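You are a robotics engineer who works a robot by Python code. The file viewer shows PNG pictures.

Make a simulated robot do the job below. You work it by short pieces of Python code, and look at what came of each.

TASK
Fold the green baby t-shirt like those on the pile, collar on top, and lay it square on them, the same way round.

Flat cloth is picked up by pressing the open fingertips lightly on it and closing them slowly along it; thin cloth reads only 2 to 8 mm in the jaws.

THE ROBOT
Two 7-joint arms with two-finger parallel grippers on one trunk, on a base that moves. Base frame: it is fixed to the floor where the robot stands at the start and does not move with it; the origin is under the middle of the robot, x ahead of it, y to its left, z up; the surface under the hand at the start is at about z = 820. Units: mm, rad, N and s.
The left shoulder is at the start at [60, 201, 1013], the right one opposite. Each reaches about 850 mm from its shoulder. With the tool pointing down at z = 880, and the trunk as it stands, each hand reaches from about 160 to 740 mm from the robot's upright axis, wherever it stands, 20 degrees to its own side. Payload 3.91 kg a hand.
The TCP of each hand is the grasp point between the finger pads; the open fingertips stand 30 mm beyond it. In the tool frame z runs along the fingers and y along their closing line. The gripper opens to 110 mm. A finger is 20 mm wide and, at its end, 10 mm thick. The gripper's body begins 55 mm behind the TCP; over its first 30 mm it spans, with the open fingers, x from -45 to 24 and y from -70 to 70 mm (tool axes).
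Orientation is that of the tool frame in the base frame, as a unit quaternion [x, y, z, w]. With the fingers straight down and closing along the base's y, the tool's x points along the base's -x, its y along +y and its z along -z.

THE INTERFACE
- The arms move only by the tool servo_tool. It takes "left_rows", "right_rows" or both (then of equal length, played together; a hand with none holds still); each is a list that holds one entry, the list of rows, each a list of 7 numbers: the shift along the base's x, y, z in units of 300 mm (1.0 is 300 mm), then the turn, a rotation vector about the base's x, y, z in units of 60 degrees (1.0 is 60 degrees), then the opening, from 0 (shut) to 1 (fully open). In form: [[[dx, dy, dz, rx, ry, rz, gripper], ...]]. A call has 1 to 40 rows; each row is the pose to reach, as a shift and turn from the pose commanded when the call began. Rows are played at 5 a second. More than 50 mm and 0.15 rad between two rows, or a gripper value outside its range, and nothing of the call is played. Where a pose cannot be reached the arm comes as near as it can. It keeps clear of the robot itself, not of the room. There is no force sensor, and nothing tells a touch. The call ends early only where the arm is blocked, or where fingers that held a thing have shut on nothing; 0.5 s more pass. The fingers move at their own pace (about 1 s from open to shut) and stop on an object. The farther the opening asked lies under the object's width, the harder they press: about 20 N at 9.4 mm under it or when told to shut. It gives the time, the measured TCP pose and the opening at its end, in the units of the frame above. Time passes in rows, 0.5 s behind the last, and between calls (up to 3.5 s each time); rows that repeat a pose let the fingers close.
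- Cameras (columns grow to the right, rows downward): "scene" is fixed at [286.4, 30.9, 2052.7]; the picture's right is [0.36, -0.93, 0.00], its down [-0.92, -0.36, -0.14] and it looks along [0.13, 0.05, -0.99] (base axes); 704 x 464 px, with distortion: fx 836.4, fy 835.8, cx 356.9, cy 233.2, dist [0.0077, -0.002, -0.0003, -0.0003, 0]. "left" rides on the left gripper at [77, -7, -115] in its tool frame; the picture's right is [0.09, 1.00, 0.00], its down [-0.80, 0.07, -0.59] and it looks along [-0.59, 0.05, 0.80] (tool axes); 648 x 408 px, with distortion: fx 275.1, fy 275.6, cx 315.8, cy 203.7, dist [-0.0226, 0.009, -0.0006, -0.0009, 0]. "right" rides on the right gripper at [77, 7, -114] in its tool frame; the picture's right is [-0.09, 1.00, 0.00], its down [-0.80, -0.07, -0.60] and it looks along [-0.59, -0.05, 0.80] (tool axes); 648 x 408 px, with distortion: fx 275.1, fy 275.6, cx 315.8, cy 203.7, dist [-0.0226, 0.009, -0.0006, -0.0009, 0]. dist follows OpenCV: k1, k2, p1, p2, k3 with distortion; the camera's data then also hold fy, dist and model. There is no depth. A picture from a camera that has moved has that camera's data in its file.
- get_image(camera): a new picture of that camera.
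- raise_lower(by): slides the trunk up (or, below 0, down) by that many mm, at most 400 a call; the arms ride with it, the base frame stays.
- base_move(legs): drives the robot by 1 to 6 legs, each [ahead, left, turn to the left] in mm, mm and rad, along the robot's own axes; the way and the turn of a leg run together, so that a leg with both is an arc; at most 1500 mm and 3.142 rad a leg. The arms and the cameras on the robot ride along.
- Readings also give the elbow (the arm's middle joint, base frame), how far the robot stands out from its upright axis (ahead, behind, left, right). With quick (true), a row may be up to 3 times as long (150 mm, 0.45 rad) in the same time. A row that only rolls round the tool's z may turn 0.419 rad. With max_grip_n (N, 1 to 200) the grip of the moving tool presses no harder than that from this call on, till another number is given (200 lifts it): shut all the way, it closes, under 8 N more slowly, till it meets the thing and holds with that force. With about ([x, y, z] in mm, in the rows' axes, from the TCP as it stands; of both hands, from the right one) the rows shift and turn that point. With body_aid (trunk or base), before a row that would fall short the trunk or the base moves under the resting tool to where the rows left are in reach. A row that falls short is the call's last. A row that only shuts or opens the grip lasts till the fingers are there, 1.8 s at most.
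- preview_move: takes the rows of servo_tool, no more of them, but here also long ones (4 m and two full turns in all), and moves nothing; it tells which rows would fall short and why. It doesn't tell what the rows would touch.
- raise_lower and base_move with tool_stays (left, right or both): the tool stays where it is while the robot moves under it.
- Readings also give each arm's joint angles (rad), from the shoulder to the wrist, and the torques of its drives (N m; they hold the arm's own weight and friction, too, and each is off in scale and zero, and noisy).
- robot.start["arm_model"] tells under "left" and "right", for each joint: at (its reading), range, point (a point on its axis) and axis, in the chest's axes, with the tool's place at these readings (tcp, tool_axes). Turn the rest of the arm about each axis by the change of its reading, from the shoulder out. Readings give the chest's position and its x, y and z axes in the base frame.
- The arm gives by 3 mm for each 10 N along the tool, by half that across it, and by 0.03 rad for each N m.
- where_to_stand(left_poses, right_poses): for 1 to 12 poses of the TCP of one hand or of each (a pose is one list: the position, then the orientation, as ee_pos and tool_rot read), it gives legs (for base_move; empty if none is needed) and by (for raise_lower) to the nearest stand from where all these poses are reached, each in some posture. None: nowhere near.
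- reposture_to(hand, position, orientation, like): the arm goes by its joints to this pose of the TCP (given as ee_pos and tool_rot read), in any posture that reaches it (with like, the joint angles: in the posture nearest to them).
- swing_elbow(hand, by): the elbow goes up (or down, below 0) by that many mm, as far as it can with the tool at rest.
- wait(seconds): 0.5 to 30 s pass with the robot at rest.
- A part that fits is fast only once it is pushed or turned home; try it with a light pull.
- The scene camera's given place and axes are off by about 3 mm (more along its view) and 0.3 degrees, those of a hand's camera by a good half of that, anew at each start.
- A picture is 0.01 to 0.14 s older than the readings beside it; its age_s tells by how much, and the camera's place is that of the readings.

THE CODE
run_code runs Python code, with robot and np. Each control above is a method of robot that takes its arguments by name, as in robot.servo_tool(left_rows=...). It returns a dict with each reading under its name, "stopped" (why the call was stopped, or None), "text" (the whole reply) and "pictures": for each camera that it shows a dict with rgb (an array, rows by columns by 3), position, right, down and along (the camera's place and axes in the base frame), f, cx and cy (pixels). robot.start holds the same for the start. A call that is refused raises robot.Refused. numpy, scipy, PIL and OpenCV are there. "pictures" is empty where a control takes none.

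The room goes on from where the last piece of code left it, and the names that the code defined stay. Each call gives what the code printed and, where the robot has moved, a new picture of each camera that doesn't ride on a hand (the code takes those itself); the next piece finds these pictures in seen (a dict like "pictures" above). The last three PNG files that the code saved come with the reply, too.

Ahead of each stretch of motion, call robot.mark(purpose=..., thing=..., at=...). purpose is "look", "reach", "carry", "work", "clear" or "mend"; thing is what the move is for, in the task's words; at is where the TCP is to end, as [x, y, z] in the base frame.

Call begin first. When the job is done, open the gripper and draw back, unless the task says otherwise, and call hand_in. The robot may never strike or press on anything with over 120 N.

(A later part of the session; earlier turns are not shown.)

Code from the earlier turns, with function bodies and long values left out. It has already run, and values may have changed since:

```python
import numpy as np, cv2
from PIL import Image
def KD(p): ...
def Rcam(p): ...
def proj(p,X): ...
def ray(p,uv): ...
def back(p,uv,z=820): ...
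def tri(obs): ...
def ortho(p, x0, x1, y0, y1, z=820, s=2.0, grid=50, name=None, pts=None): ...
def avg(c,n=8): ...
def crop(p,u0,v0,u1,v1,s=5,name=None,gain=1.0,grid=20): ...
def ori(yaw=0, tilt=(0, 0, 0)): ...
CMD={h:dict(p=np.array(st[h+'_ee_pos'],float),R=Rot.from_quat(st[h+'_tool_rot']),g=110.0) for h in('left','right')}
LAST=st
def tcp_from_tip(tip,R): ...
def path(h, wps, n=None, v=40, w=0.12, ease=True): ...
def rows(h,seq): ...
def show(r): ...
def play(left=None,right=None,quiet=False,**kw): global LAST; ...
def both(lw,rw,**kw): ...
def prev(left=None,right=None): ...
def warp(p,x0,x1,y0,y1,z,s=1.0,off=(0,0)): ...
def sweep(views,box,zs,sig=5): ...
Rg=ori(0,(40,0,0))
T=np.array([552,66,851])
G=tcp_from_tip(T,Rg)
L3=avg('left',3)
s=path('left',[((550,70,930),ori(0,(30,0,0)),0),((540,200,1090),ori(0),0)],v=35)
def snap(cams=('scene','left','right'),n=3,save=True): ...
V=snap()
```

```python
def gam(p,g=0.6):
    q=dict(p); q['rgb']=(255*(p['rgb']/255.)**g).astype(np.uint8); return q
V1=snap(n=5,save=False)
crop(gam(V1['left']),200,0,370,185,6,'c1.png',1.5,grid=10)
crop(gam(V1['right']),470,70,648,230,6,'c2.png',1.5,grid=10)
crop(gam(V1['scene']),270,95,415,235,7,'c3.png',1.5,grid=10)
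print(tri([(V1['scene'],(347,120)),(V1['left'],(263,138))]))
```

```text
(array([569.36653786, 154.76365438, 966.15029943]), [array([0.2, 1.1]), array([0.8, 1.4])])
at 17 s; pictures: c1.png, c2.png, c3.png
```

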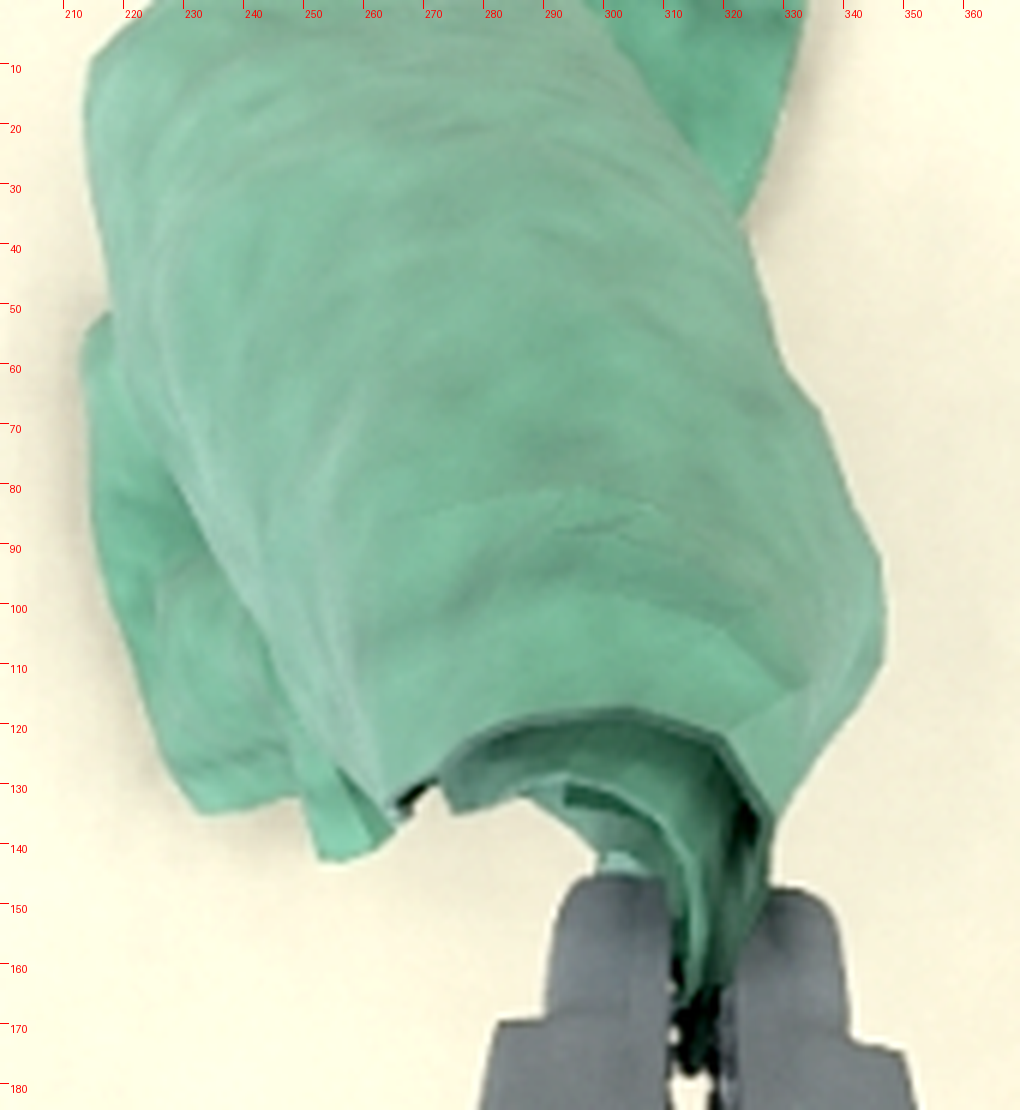

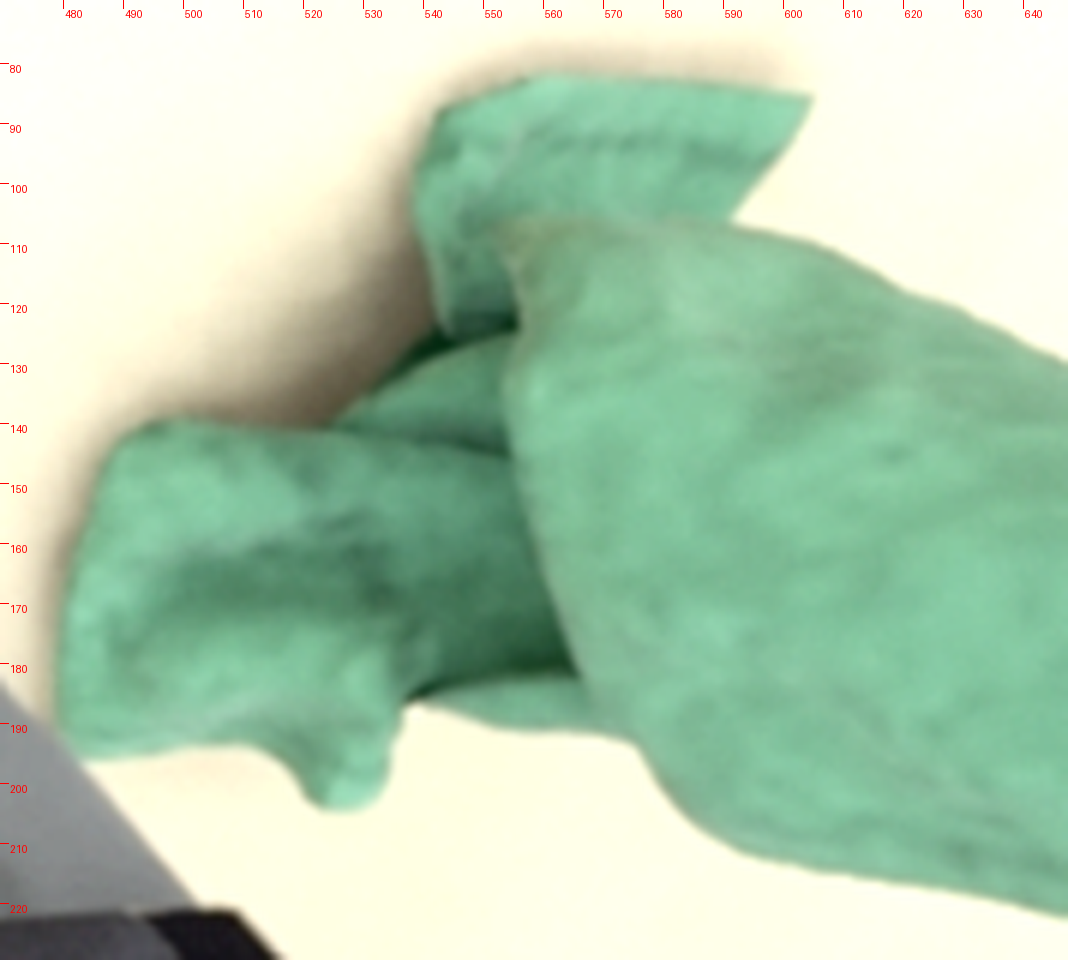

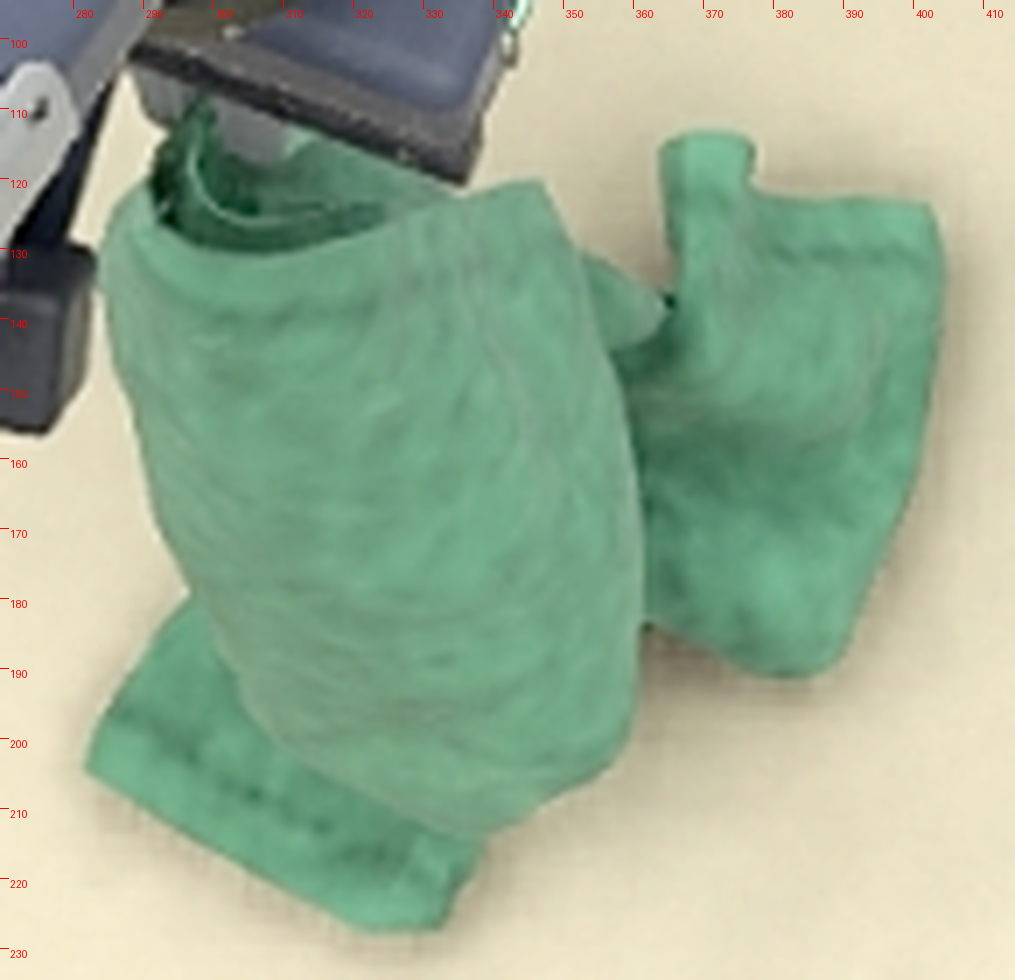

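```python
mv=both([((550,240,1100),ori(80),0)],[((530,-50,1070),ori(85,(35,0,0)),80)])
prev(**mv)
robot.mark(purpose='reach',thing='other hem corner of the green t-shirt',at=[550,110,1000])
r=play(**mv)
V2=snap(n=4)
crop(V2['scene'],220,40,500,280,4,'c1.png',1.2)
```

```text
every row is in reach
left [549.2, 239.8, 1100.7] err [-0.8 -0.2  0.7] rot err 0.006 w 3.7 elbow [235.0, 248.0, 1299.0]
   q [-0.3, 0.572, -0.318, 1.004, -0.18, 1.599, 1.417] tq [-4.5, -19.32, 1.44, -6.17, -0.2, -0.07, -0.14]
right [528.7, -50.7, 1070.6] err [-1.3 -0.7  0.6] rot err 0.005 w 81.4 elbow [244.0, -297.0, 1280.0]
   q [-0.01, 0.576, 0.349, 1.295, 0.068, 1.218, -1.203] tq [-5.11, -14.4, 3.55, -4.86, 0.61, -0.15, -0.05]
t 21.4 stopped None chest [2.3, -0.0, 1013.0]
at 23 s; pictures: scene, left.png, right.png, c1.png
```

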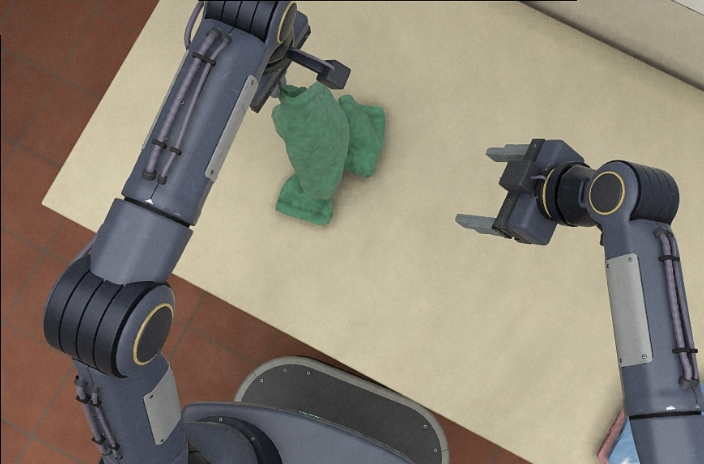

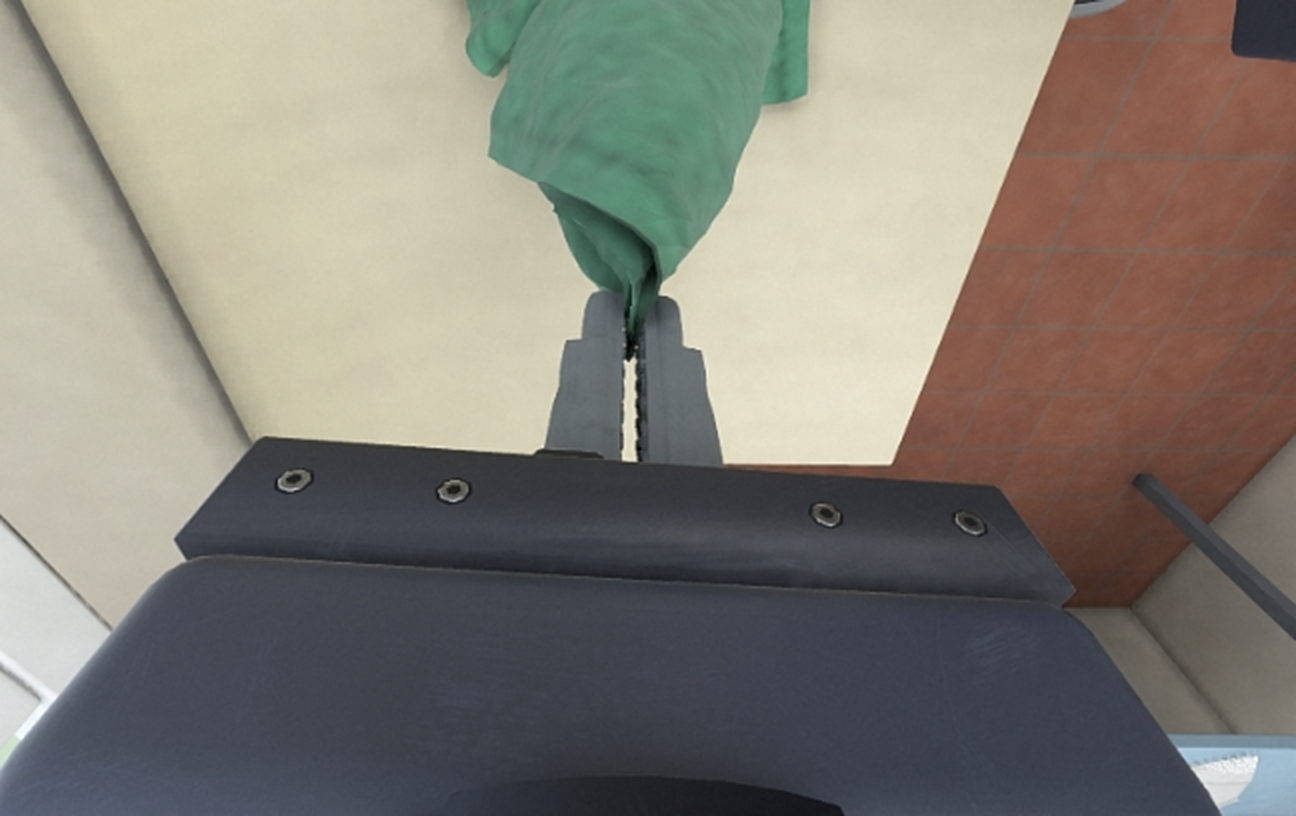

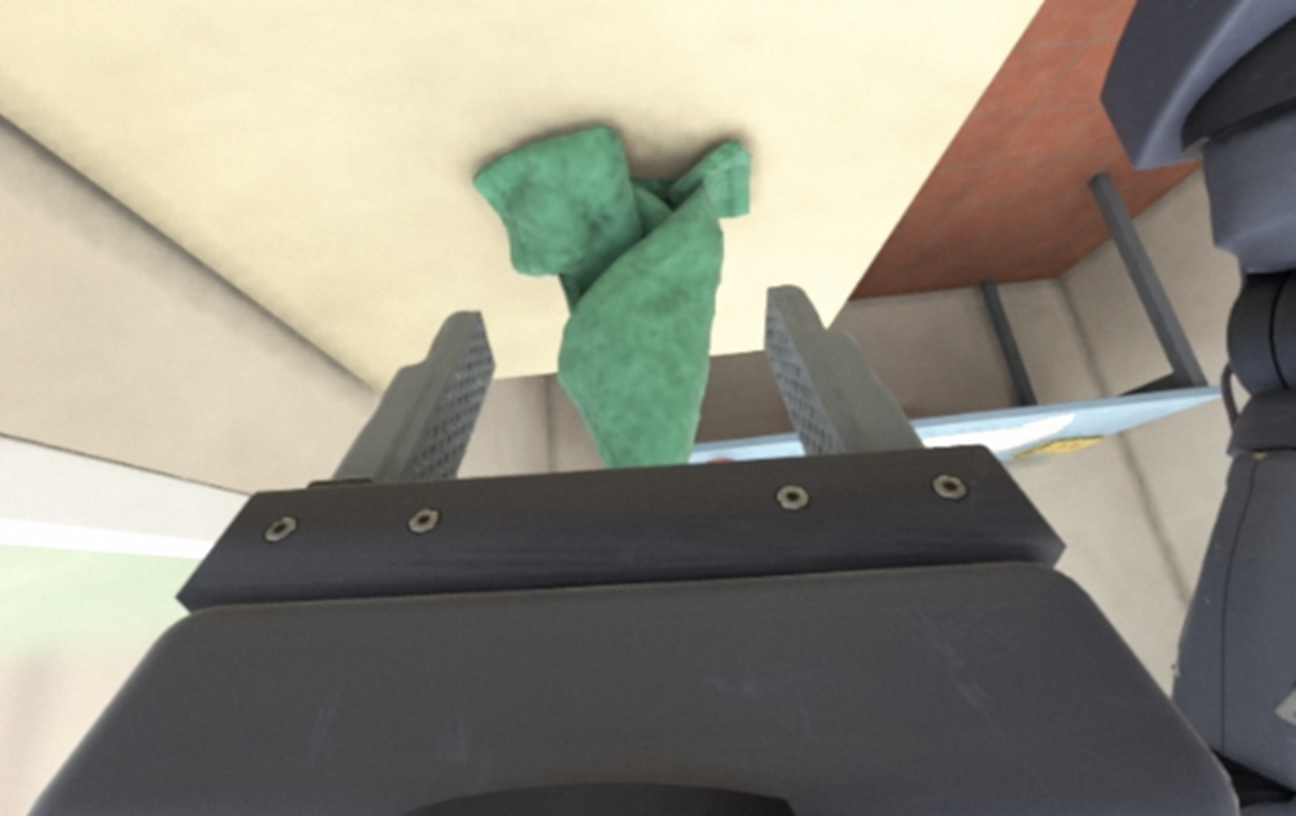

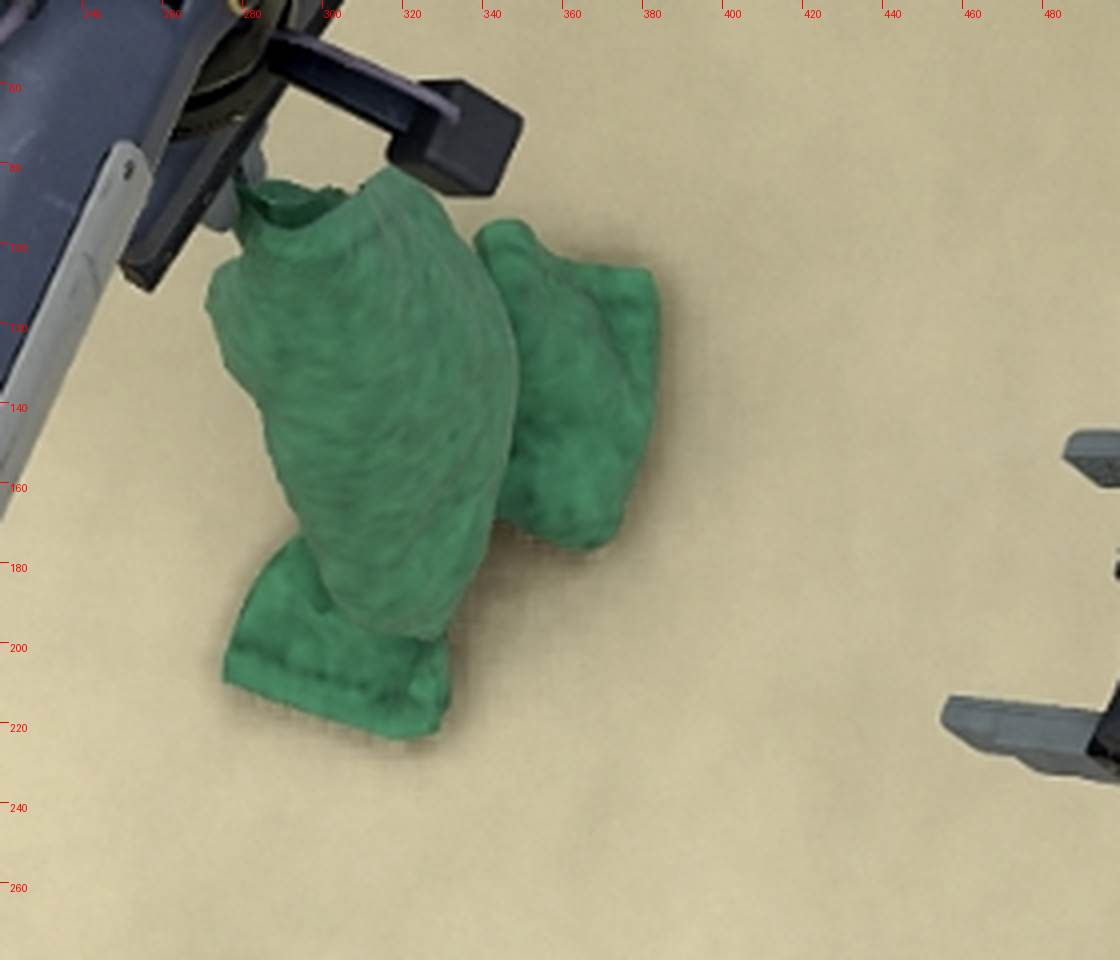

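```python
V2=snap(n=6,save=False)
crop(gam(V2['left']),225,0,410,185,6,'c1.png',1.5,grid=10)
crop(gam(V2['right']),225,50,390,240,6,'c2.png',1.5,grid=10)
crop(gam(V2['scene']),255,60,395,230,7,'c3.png',1.5,grid=10)
print(tri([(V2['scene'],(317,81)),(V2['left'],(244.5,77))]))
X,_=tri([(V2['scene'],(317,81)),(V2['left'],(244.5,77))]); print(proj(V2['right'],X))
```

```text
(array([617.90488775, 218.30869495, 924.20794987]), [array([0.9, 1. ]), array([-0.4,  1.9])])
[[276.82084762 173.03735691]]
at 28 s; pictures: c1.png, c2.png, c3.png
```

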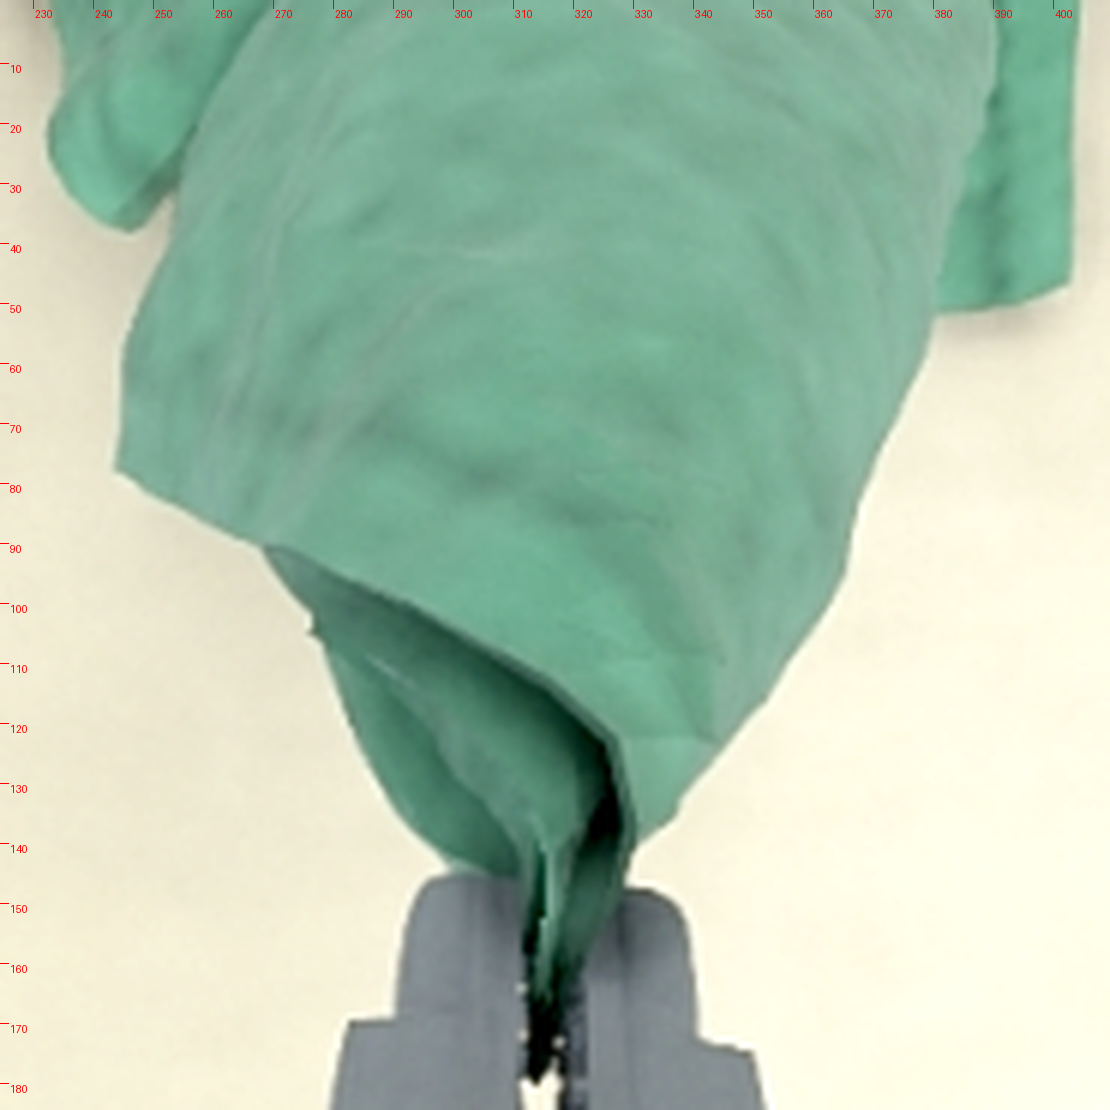

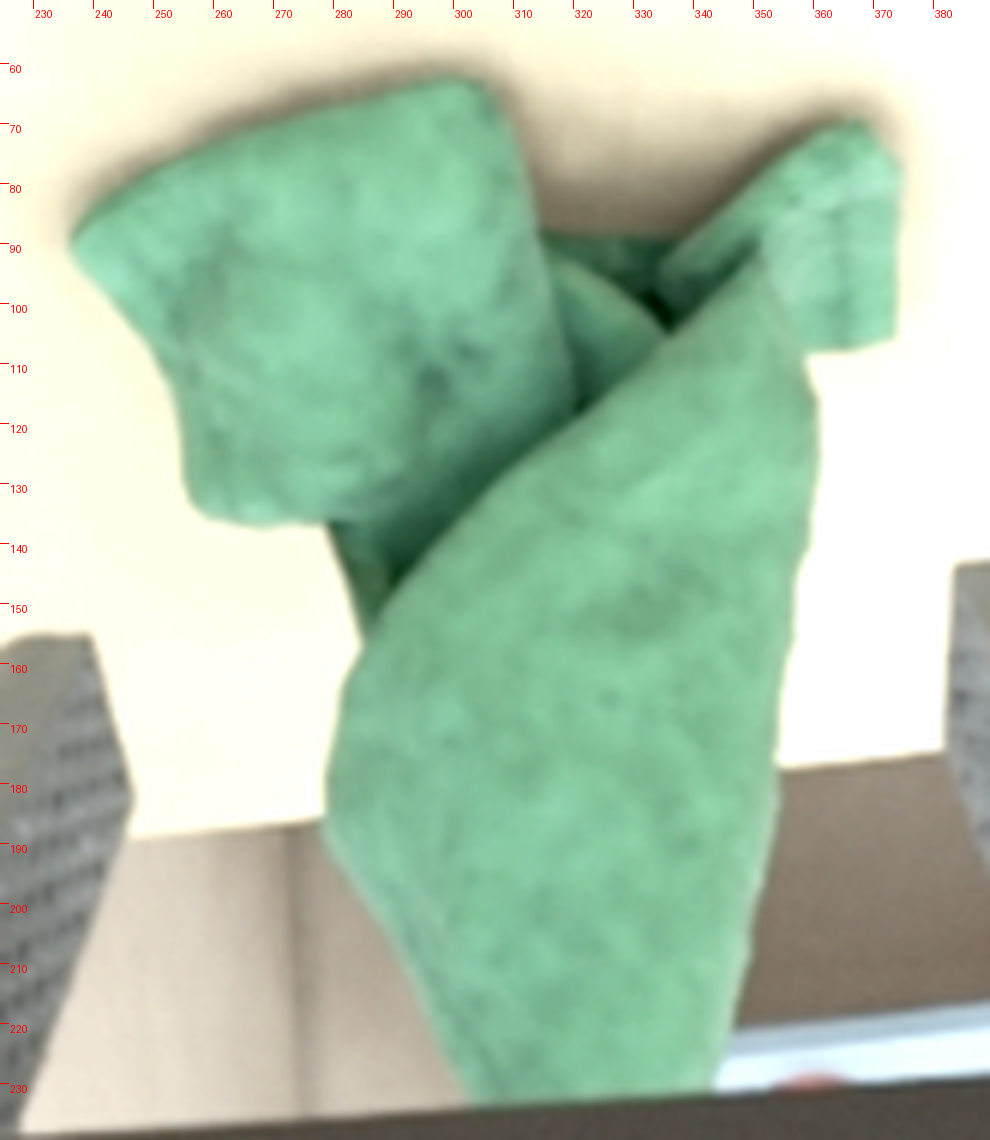

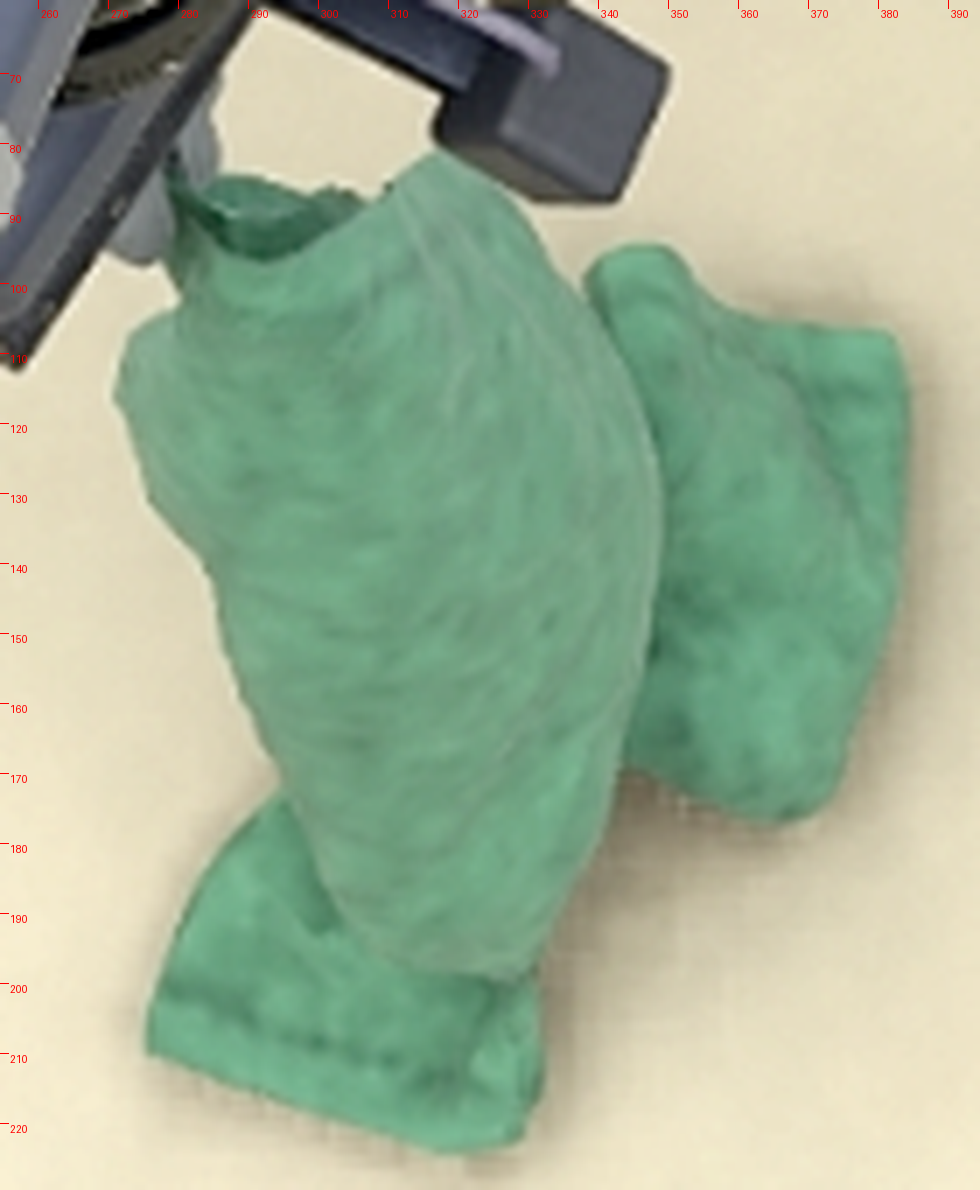

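```python
mv=both([((520,215,1230),ori(50),0),((480,190,1300),ori(-45),0)],[((480,-70,1140),ori(88,(55,0,0)),80)])
prev(**mv)
```

```text
left hand would fall short: row 7, 8, 9, 10, 11, 12, 13, 14, 15, 16, 17, 18, 19, 20, 21, 22, 23 (row 7: joint 6 at its end (1 is at the shoulder); short by 5.0 mm and 0.035 rad; the last pose is in reach with the trunk moved by 100.0 mm; with body_aid the robot looks for a place from which the rows are in reach)
at 31 s; pictures: scene
```

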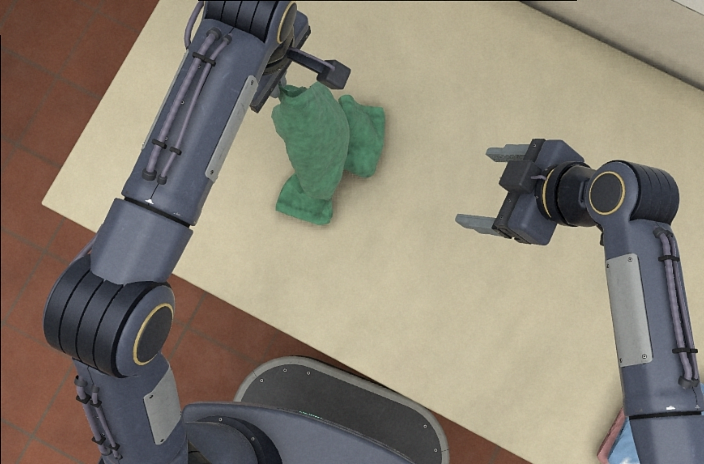

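```python
robot.mark(purpose='work',thing='green t-shirt (lift it clear so it unwinds)',at=[480,190,1295])
r=robot.raise_lower(by=120)
for h in CMD: CMD[h]['p']=CMD[h]['p']+[0,0,120]
show(r)
mv=both([((480,190,1295),ori(-45,(0,-8,0)),0)],[((480,-70,1150),ori(88,(55,0,0)),80)])
pr=prev(**mv)
if 'every row' in pr['text']:
    r=play(**mv)
V3=snap(n=3)
crop(V3['scene'],120,40,440,300,4,'c1.png',1.2)
```

```text
left [549.5, 240.2, 1220.4] err [-0.5  0.2  0.4] rot err 0.004 w 3.7 elbow [235.0, 252.0, 1418.0]
   q [-0.281, 0.569, -0.281, 1.007, -0.201, 1.599, 1.436] tq [-5.05, -19.37, 1.65, -6.36, -0.22, 0.05, -0.1]
right [529.6, -50.1, 1189.5] err [-0.4 -0.1 -0.5] rot err 0.004 w 81.4 elbow [245.0, -296.0, 1400.0]
   q [-0.014, 0.578, 0.347, 1.295, 0.07, 1.216, -1.204] tq [-5.77, -14.66, 3.55, -5.6, 0.6, -0.11, 0.01]
t 33.5 stopped None chest [2.8, 0.1, 1133.3]
every row is in reach
left [479.5, 190.0, 1295.9] err [-0.5  0.   0.9] rot err 0.004 w 3.7 elbow [157.0, 287.0, 1446.0]
   q [-0.267, 0.3, 0.096, 1.215, -0.403, 1.611, -0.469] tq [-3.21, -13.58, 2.35, -6.34, -0.25, -0.17, -0.11]
right [478.8, -70.7, 1150.1] err [-1.2 -0.7  0.1] rot err 0.007 w 81.4 elbow [214.0, -356.0, 1392.0]
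   q [0.354, 0.506, 0.522, 1.665, 0.436, 0.998, -1.667] tq [-5.07, -12.72, 3.8, -4.52, 0.73, 0.18, 0.02]
t 38.6 stopped None chest [2.2, -0.2, 1133.3]
at 39 s; pictures: scene, left.png, right.png, c1.png
```

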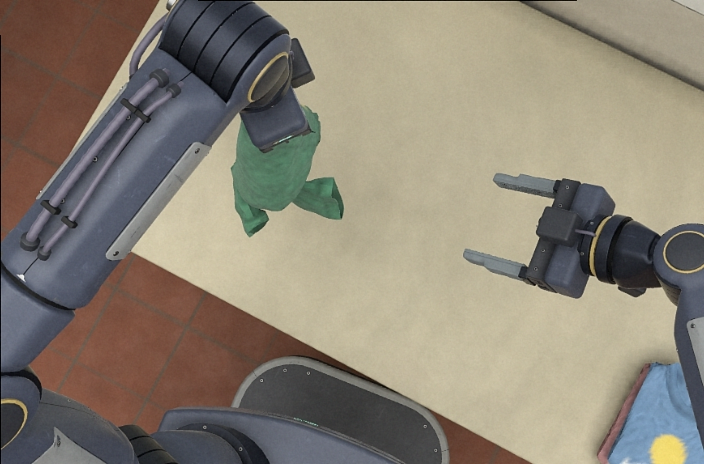

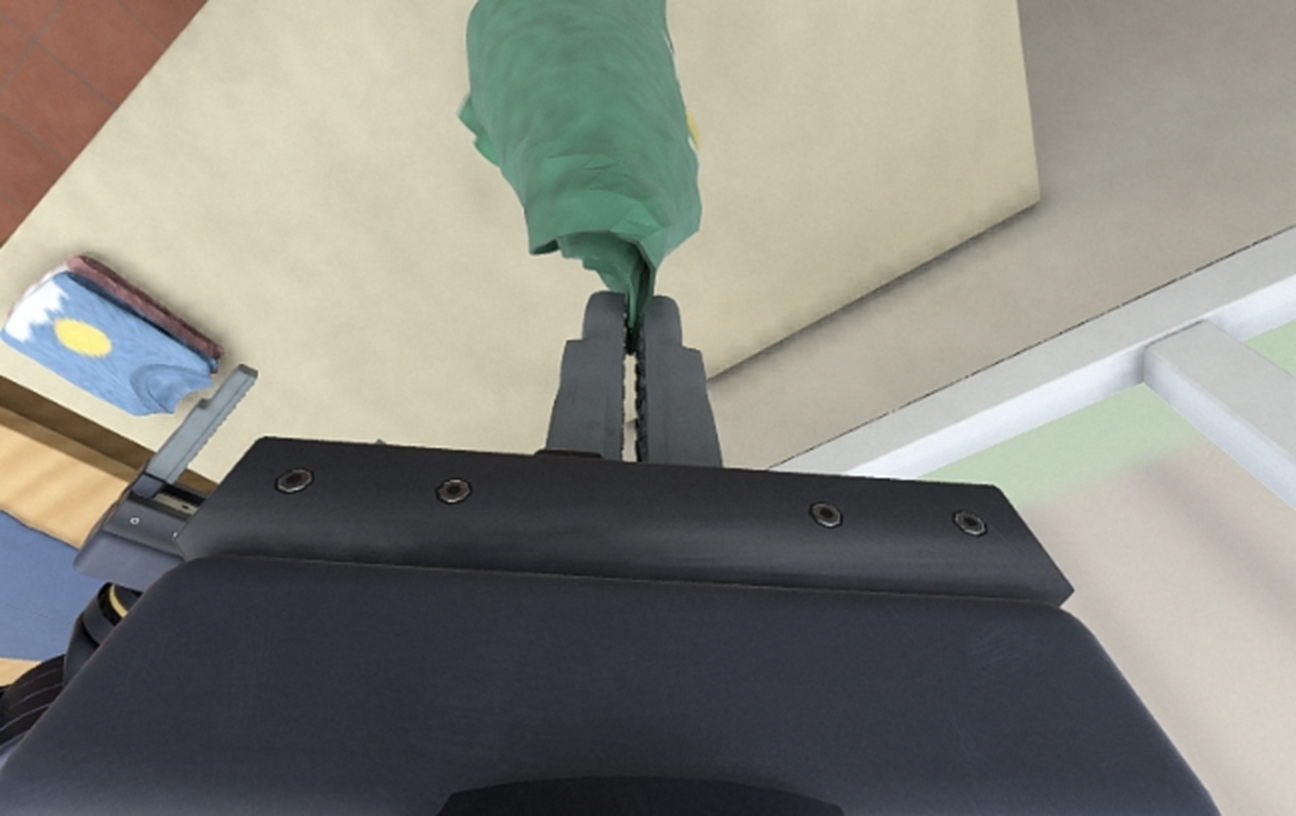

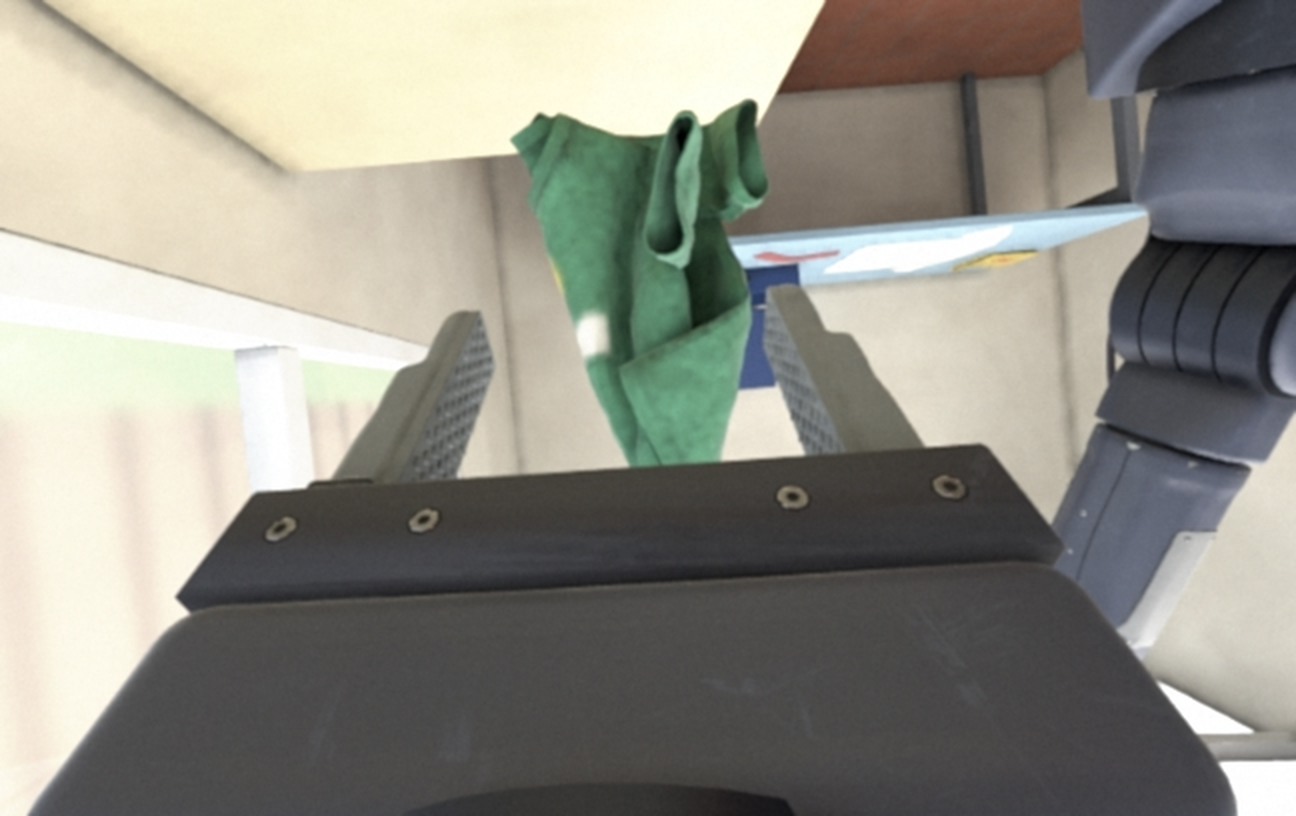

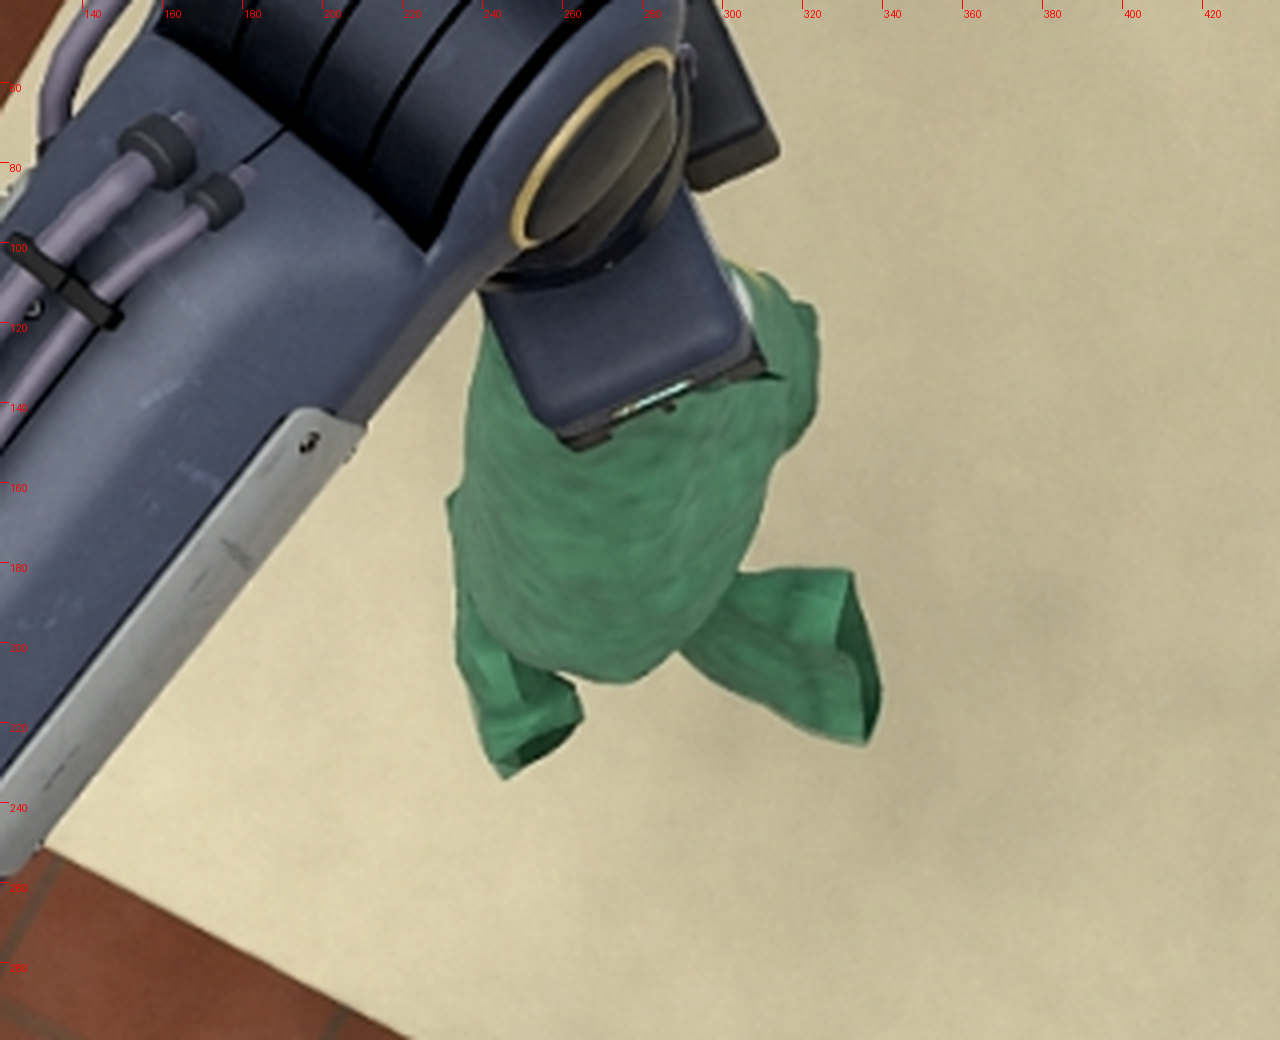

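```python
V3=snap(n=6,save=False)
crop(gam(V3['right']),245,40,395,240,6,'c2.png',1.5,grid=10)
crop(gam(V3['left']),220,0,370,185,6,'c1.png',1.5,grid=10)
crop(gam(V3['scene']),220,90,350,240,7,'c3.png',1.5,grid=10)
for c in V3: print(c,V3[c]['position'],V3[c]['along'])
```

```text
scene [ 286.4   30.9 2052.7] [ 0.1332  0.0518 -0.9897]
left [ 404.3  239.8 1402. ] [ 0.5641 -0.3818 -0.7321]
right [ 468.9 -208.4 1152.9] [0.0768 0.9967 0.024 ]
at 40 s; pictures: c2.png, c1.png, c3.png
```

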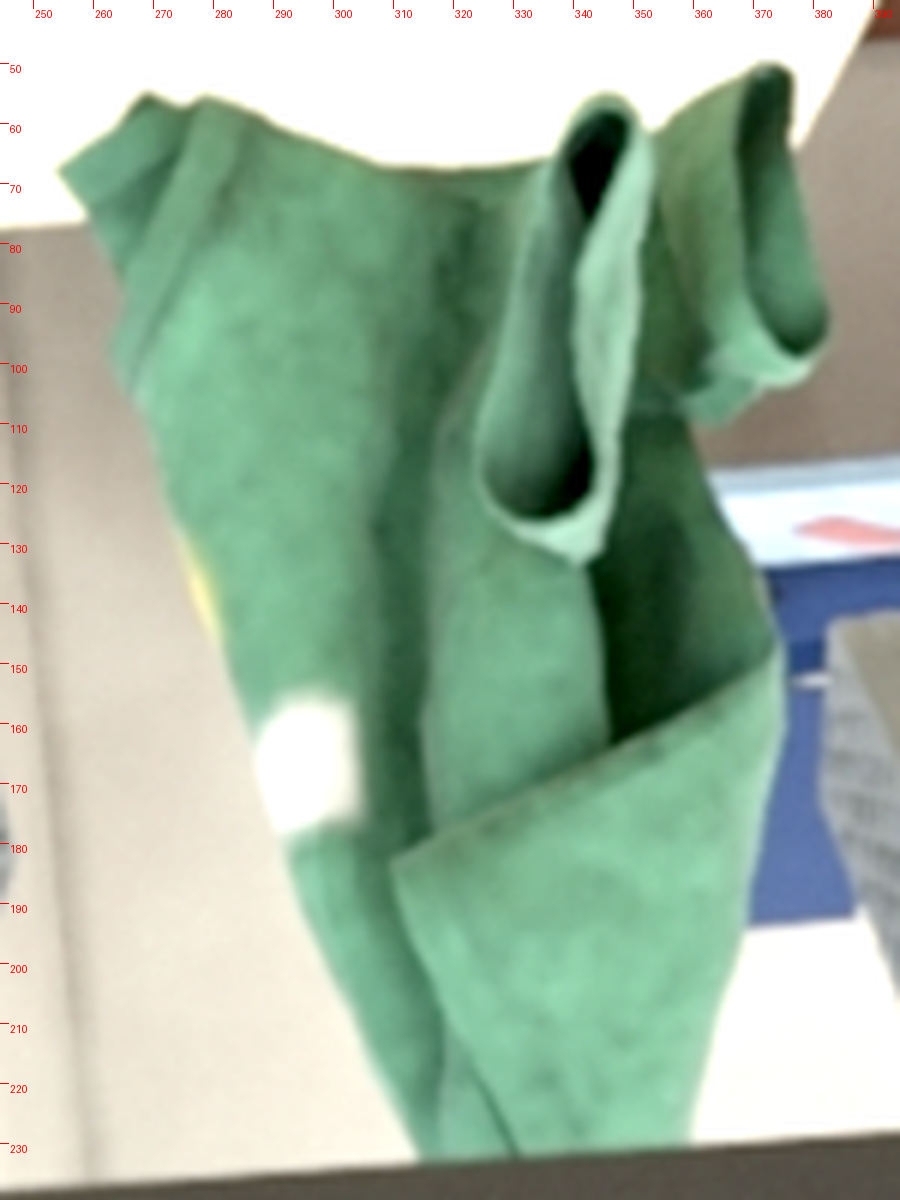

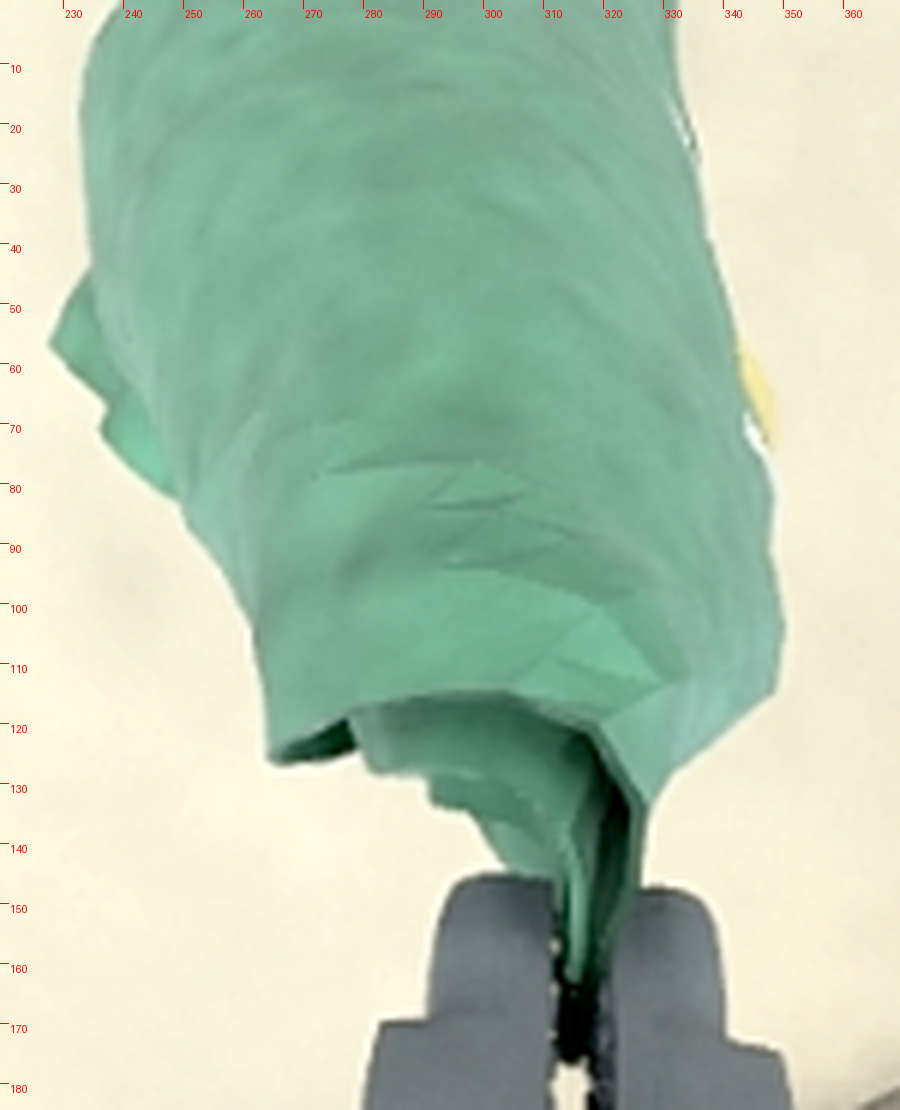

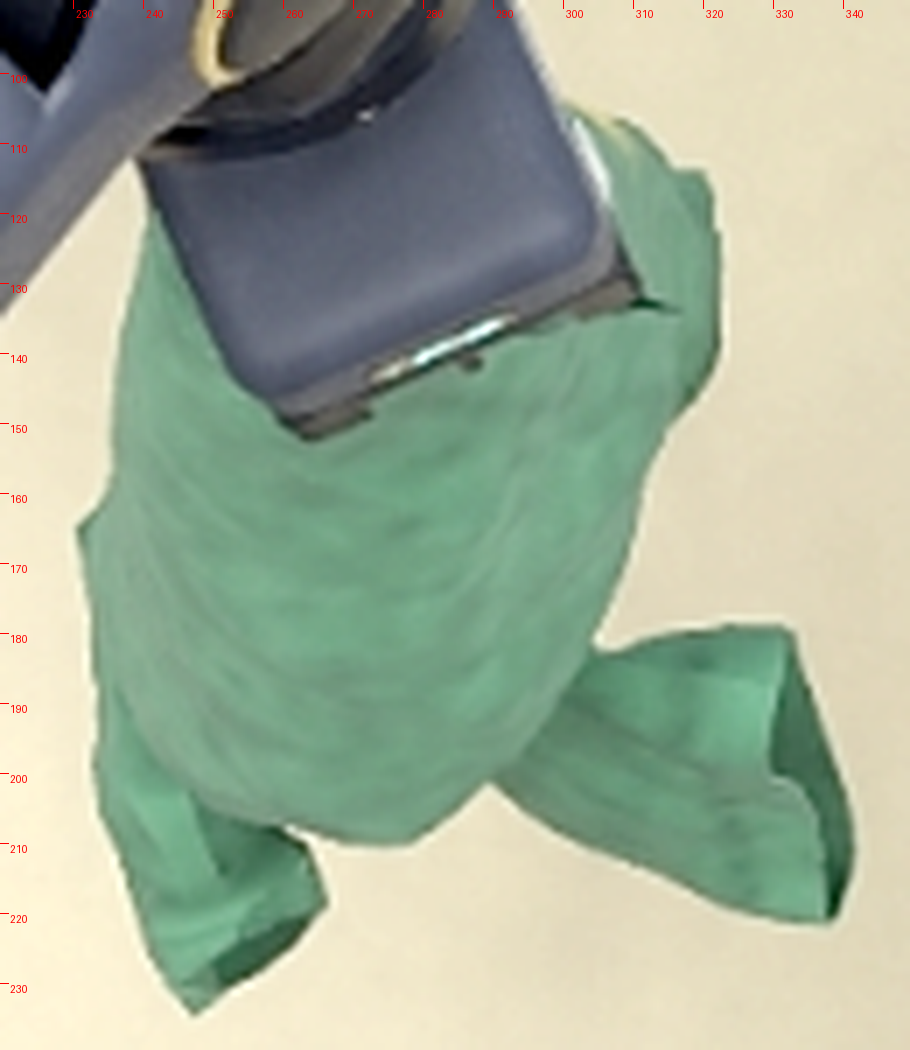

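```python
C2,e=tri([(V3['scene'],(316,133.5)),(V3['right'],(310,183.3))]); print(C2,e,proj(V3['left'],C2))
print(tri([(V3['scene'],(278,210)),(V3['right'],(374,148))]))
print('cuffA',tri([(V3['scene'],(338,221)),(V3['right'],(341,132))]))
def pv(lw,rw):
    return prev(left=[(np.array(p,float),R,g) for p,R,g in lw],right=[(np.array(p,float),R,g) for p,R,g in rw])
print('Y1 lay')
pv([((500,120,1250),ori(60),0),((620,-200,1230),ori(0),0),((620,-50,1020),ori(0),0),((620,150,870),ori(0),0)],
   [((470,-100,1250),ori(60),0),((400,-200,1230),ori(0),0),((400,-50,1020),ori(0),0),((400,150,870),ori(0),0)])
print('half fold')
pv([((450,100,1100),ori(0),0),((430,-170,855),ori(0),0),((430,0,1000),ori(0),0),((430,140,870),ori(0),0),((430,100,1050),ori(0),0),((400,-200,1080),ori(-60),0),((420,-370,900),ori(-98),0)],
   [((560,-200,1100),ori(150),0),((560,-170,855),ori(180),0),((560,0,1000),ori(180),0),((560,140,870),ori(180),0),((560,100,1050),ori(180),0),((465,-313,1080),ori(120),0),((402,-499,900),ori(82),0)])
```

```text
[ 501.1818648   163.24667591 1133.30708813] [array([ 0.6, -1.3]), array([ 1.1, -0.4])] [[295.22435941 114.53534183]]
(array([ 409.45795574,  176.90018964, 1093.10816314]), [array([ 0.3, -1.5]), array([ 1.2, -0.4])])
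cuffA (array([ 439.99488415,  109.24478339, 1079.07116366]), [array([  4.2, -13.7]), array([14.5, -4. ])])
Y1 lay
left hand would fall short: row 2, 3 (row 2: joint 6 at its end (1 is at the shoulder); short by 148.0 mm and 0.454 rad; another posture of the arm reaches the last pose; with body_aid the robot looks for a place from which the rows are in reach)
half fold
left hand would fall short: row 7 (row 7: joint 4 at its end (1 is at the shoulder); short by 37.0 mm and 0.105 rad; no clear posture reaches the last pose from here; it does with the base 0.0 mm ahead and -100.0 to the left; it does with the tool turned by [-0.419, -0.314, 0.0] rad about the base axes; with body_aid the robot looks for a place from which the rows are in reach)
at 40 s; pictures: scene
```

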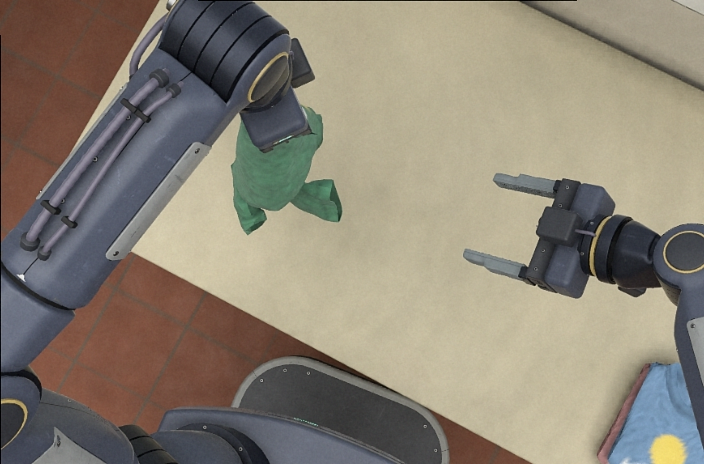

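```python
mv=both([((480,140,1295),ori(-130,(0,-8,0)),0)],[((465,-20,1150),ori(90,(58,0,0)),50)])
pr=prev(**mv)
robot.mark(purpose='reach',thing='other hem corner of the green t-shirt',at=[460,100,1145])
if 'every row' in pr['text']:
    r=play(**mv)
V4=snap(n=5,save=False)
crop(gam(V4['right']),200,0,440,240,4,'c2.png',1.5,grid=10)
crop(gam(V4['left']),220,0,370,185,5,'c1.png',1.5,grid=10)
crop(gam(V4['scene']),240,60,440,260,5,'c3.png',1.5,grid=10)
```

```text
every row is in reach
left [479.1, 139.5, 1296.2] err [-0.9 -0.5  1.2] rot err 0.005 w 3.3 elbow [178.0, 285.0, 1439.0]
   q [-0.223, 0.365, 0.326, 1.199, -0.487, 1.639, -1.789] tq [-4.06, -14.91, 2.4, -6.21, -0.51, -0.18, -0.14]
right [464.2, -20.4, 1150.0] err [-0.8 -0.4  0. ] rot err 0.005 w 51.4 elbow [224.0, -349.0, 1390.0]
   q [0.302, 0.532, 0.576, 1.735, 0.485, 0.871, -1.686] tq [-4.49, -12.52, 4.23, -4.2, 0.7, 0.14, -0.04]
t 44.1 stopped None chest [2.2, -0.1, 1133.3]
at 44 s; pictures: scene, c2.png, c1.png, c3.png
```

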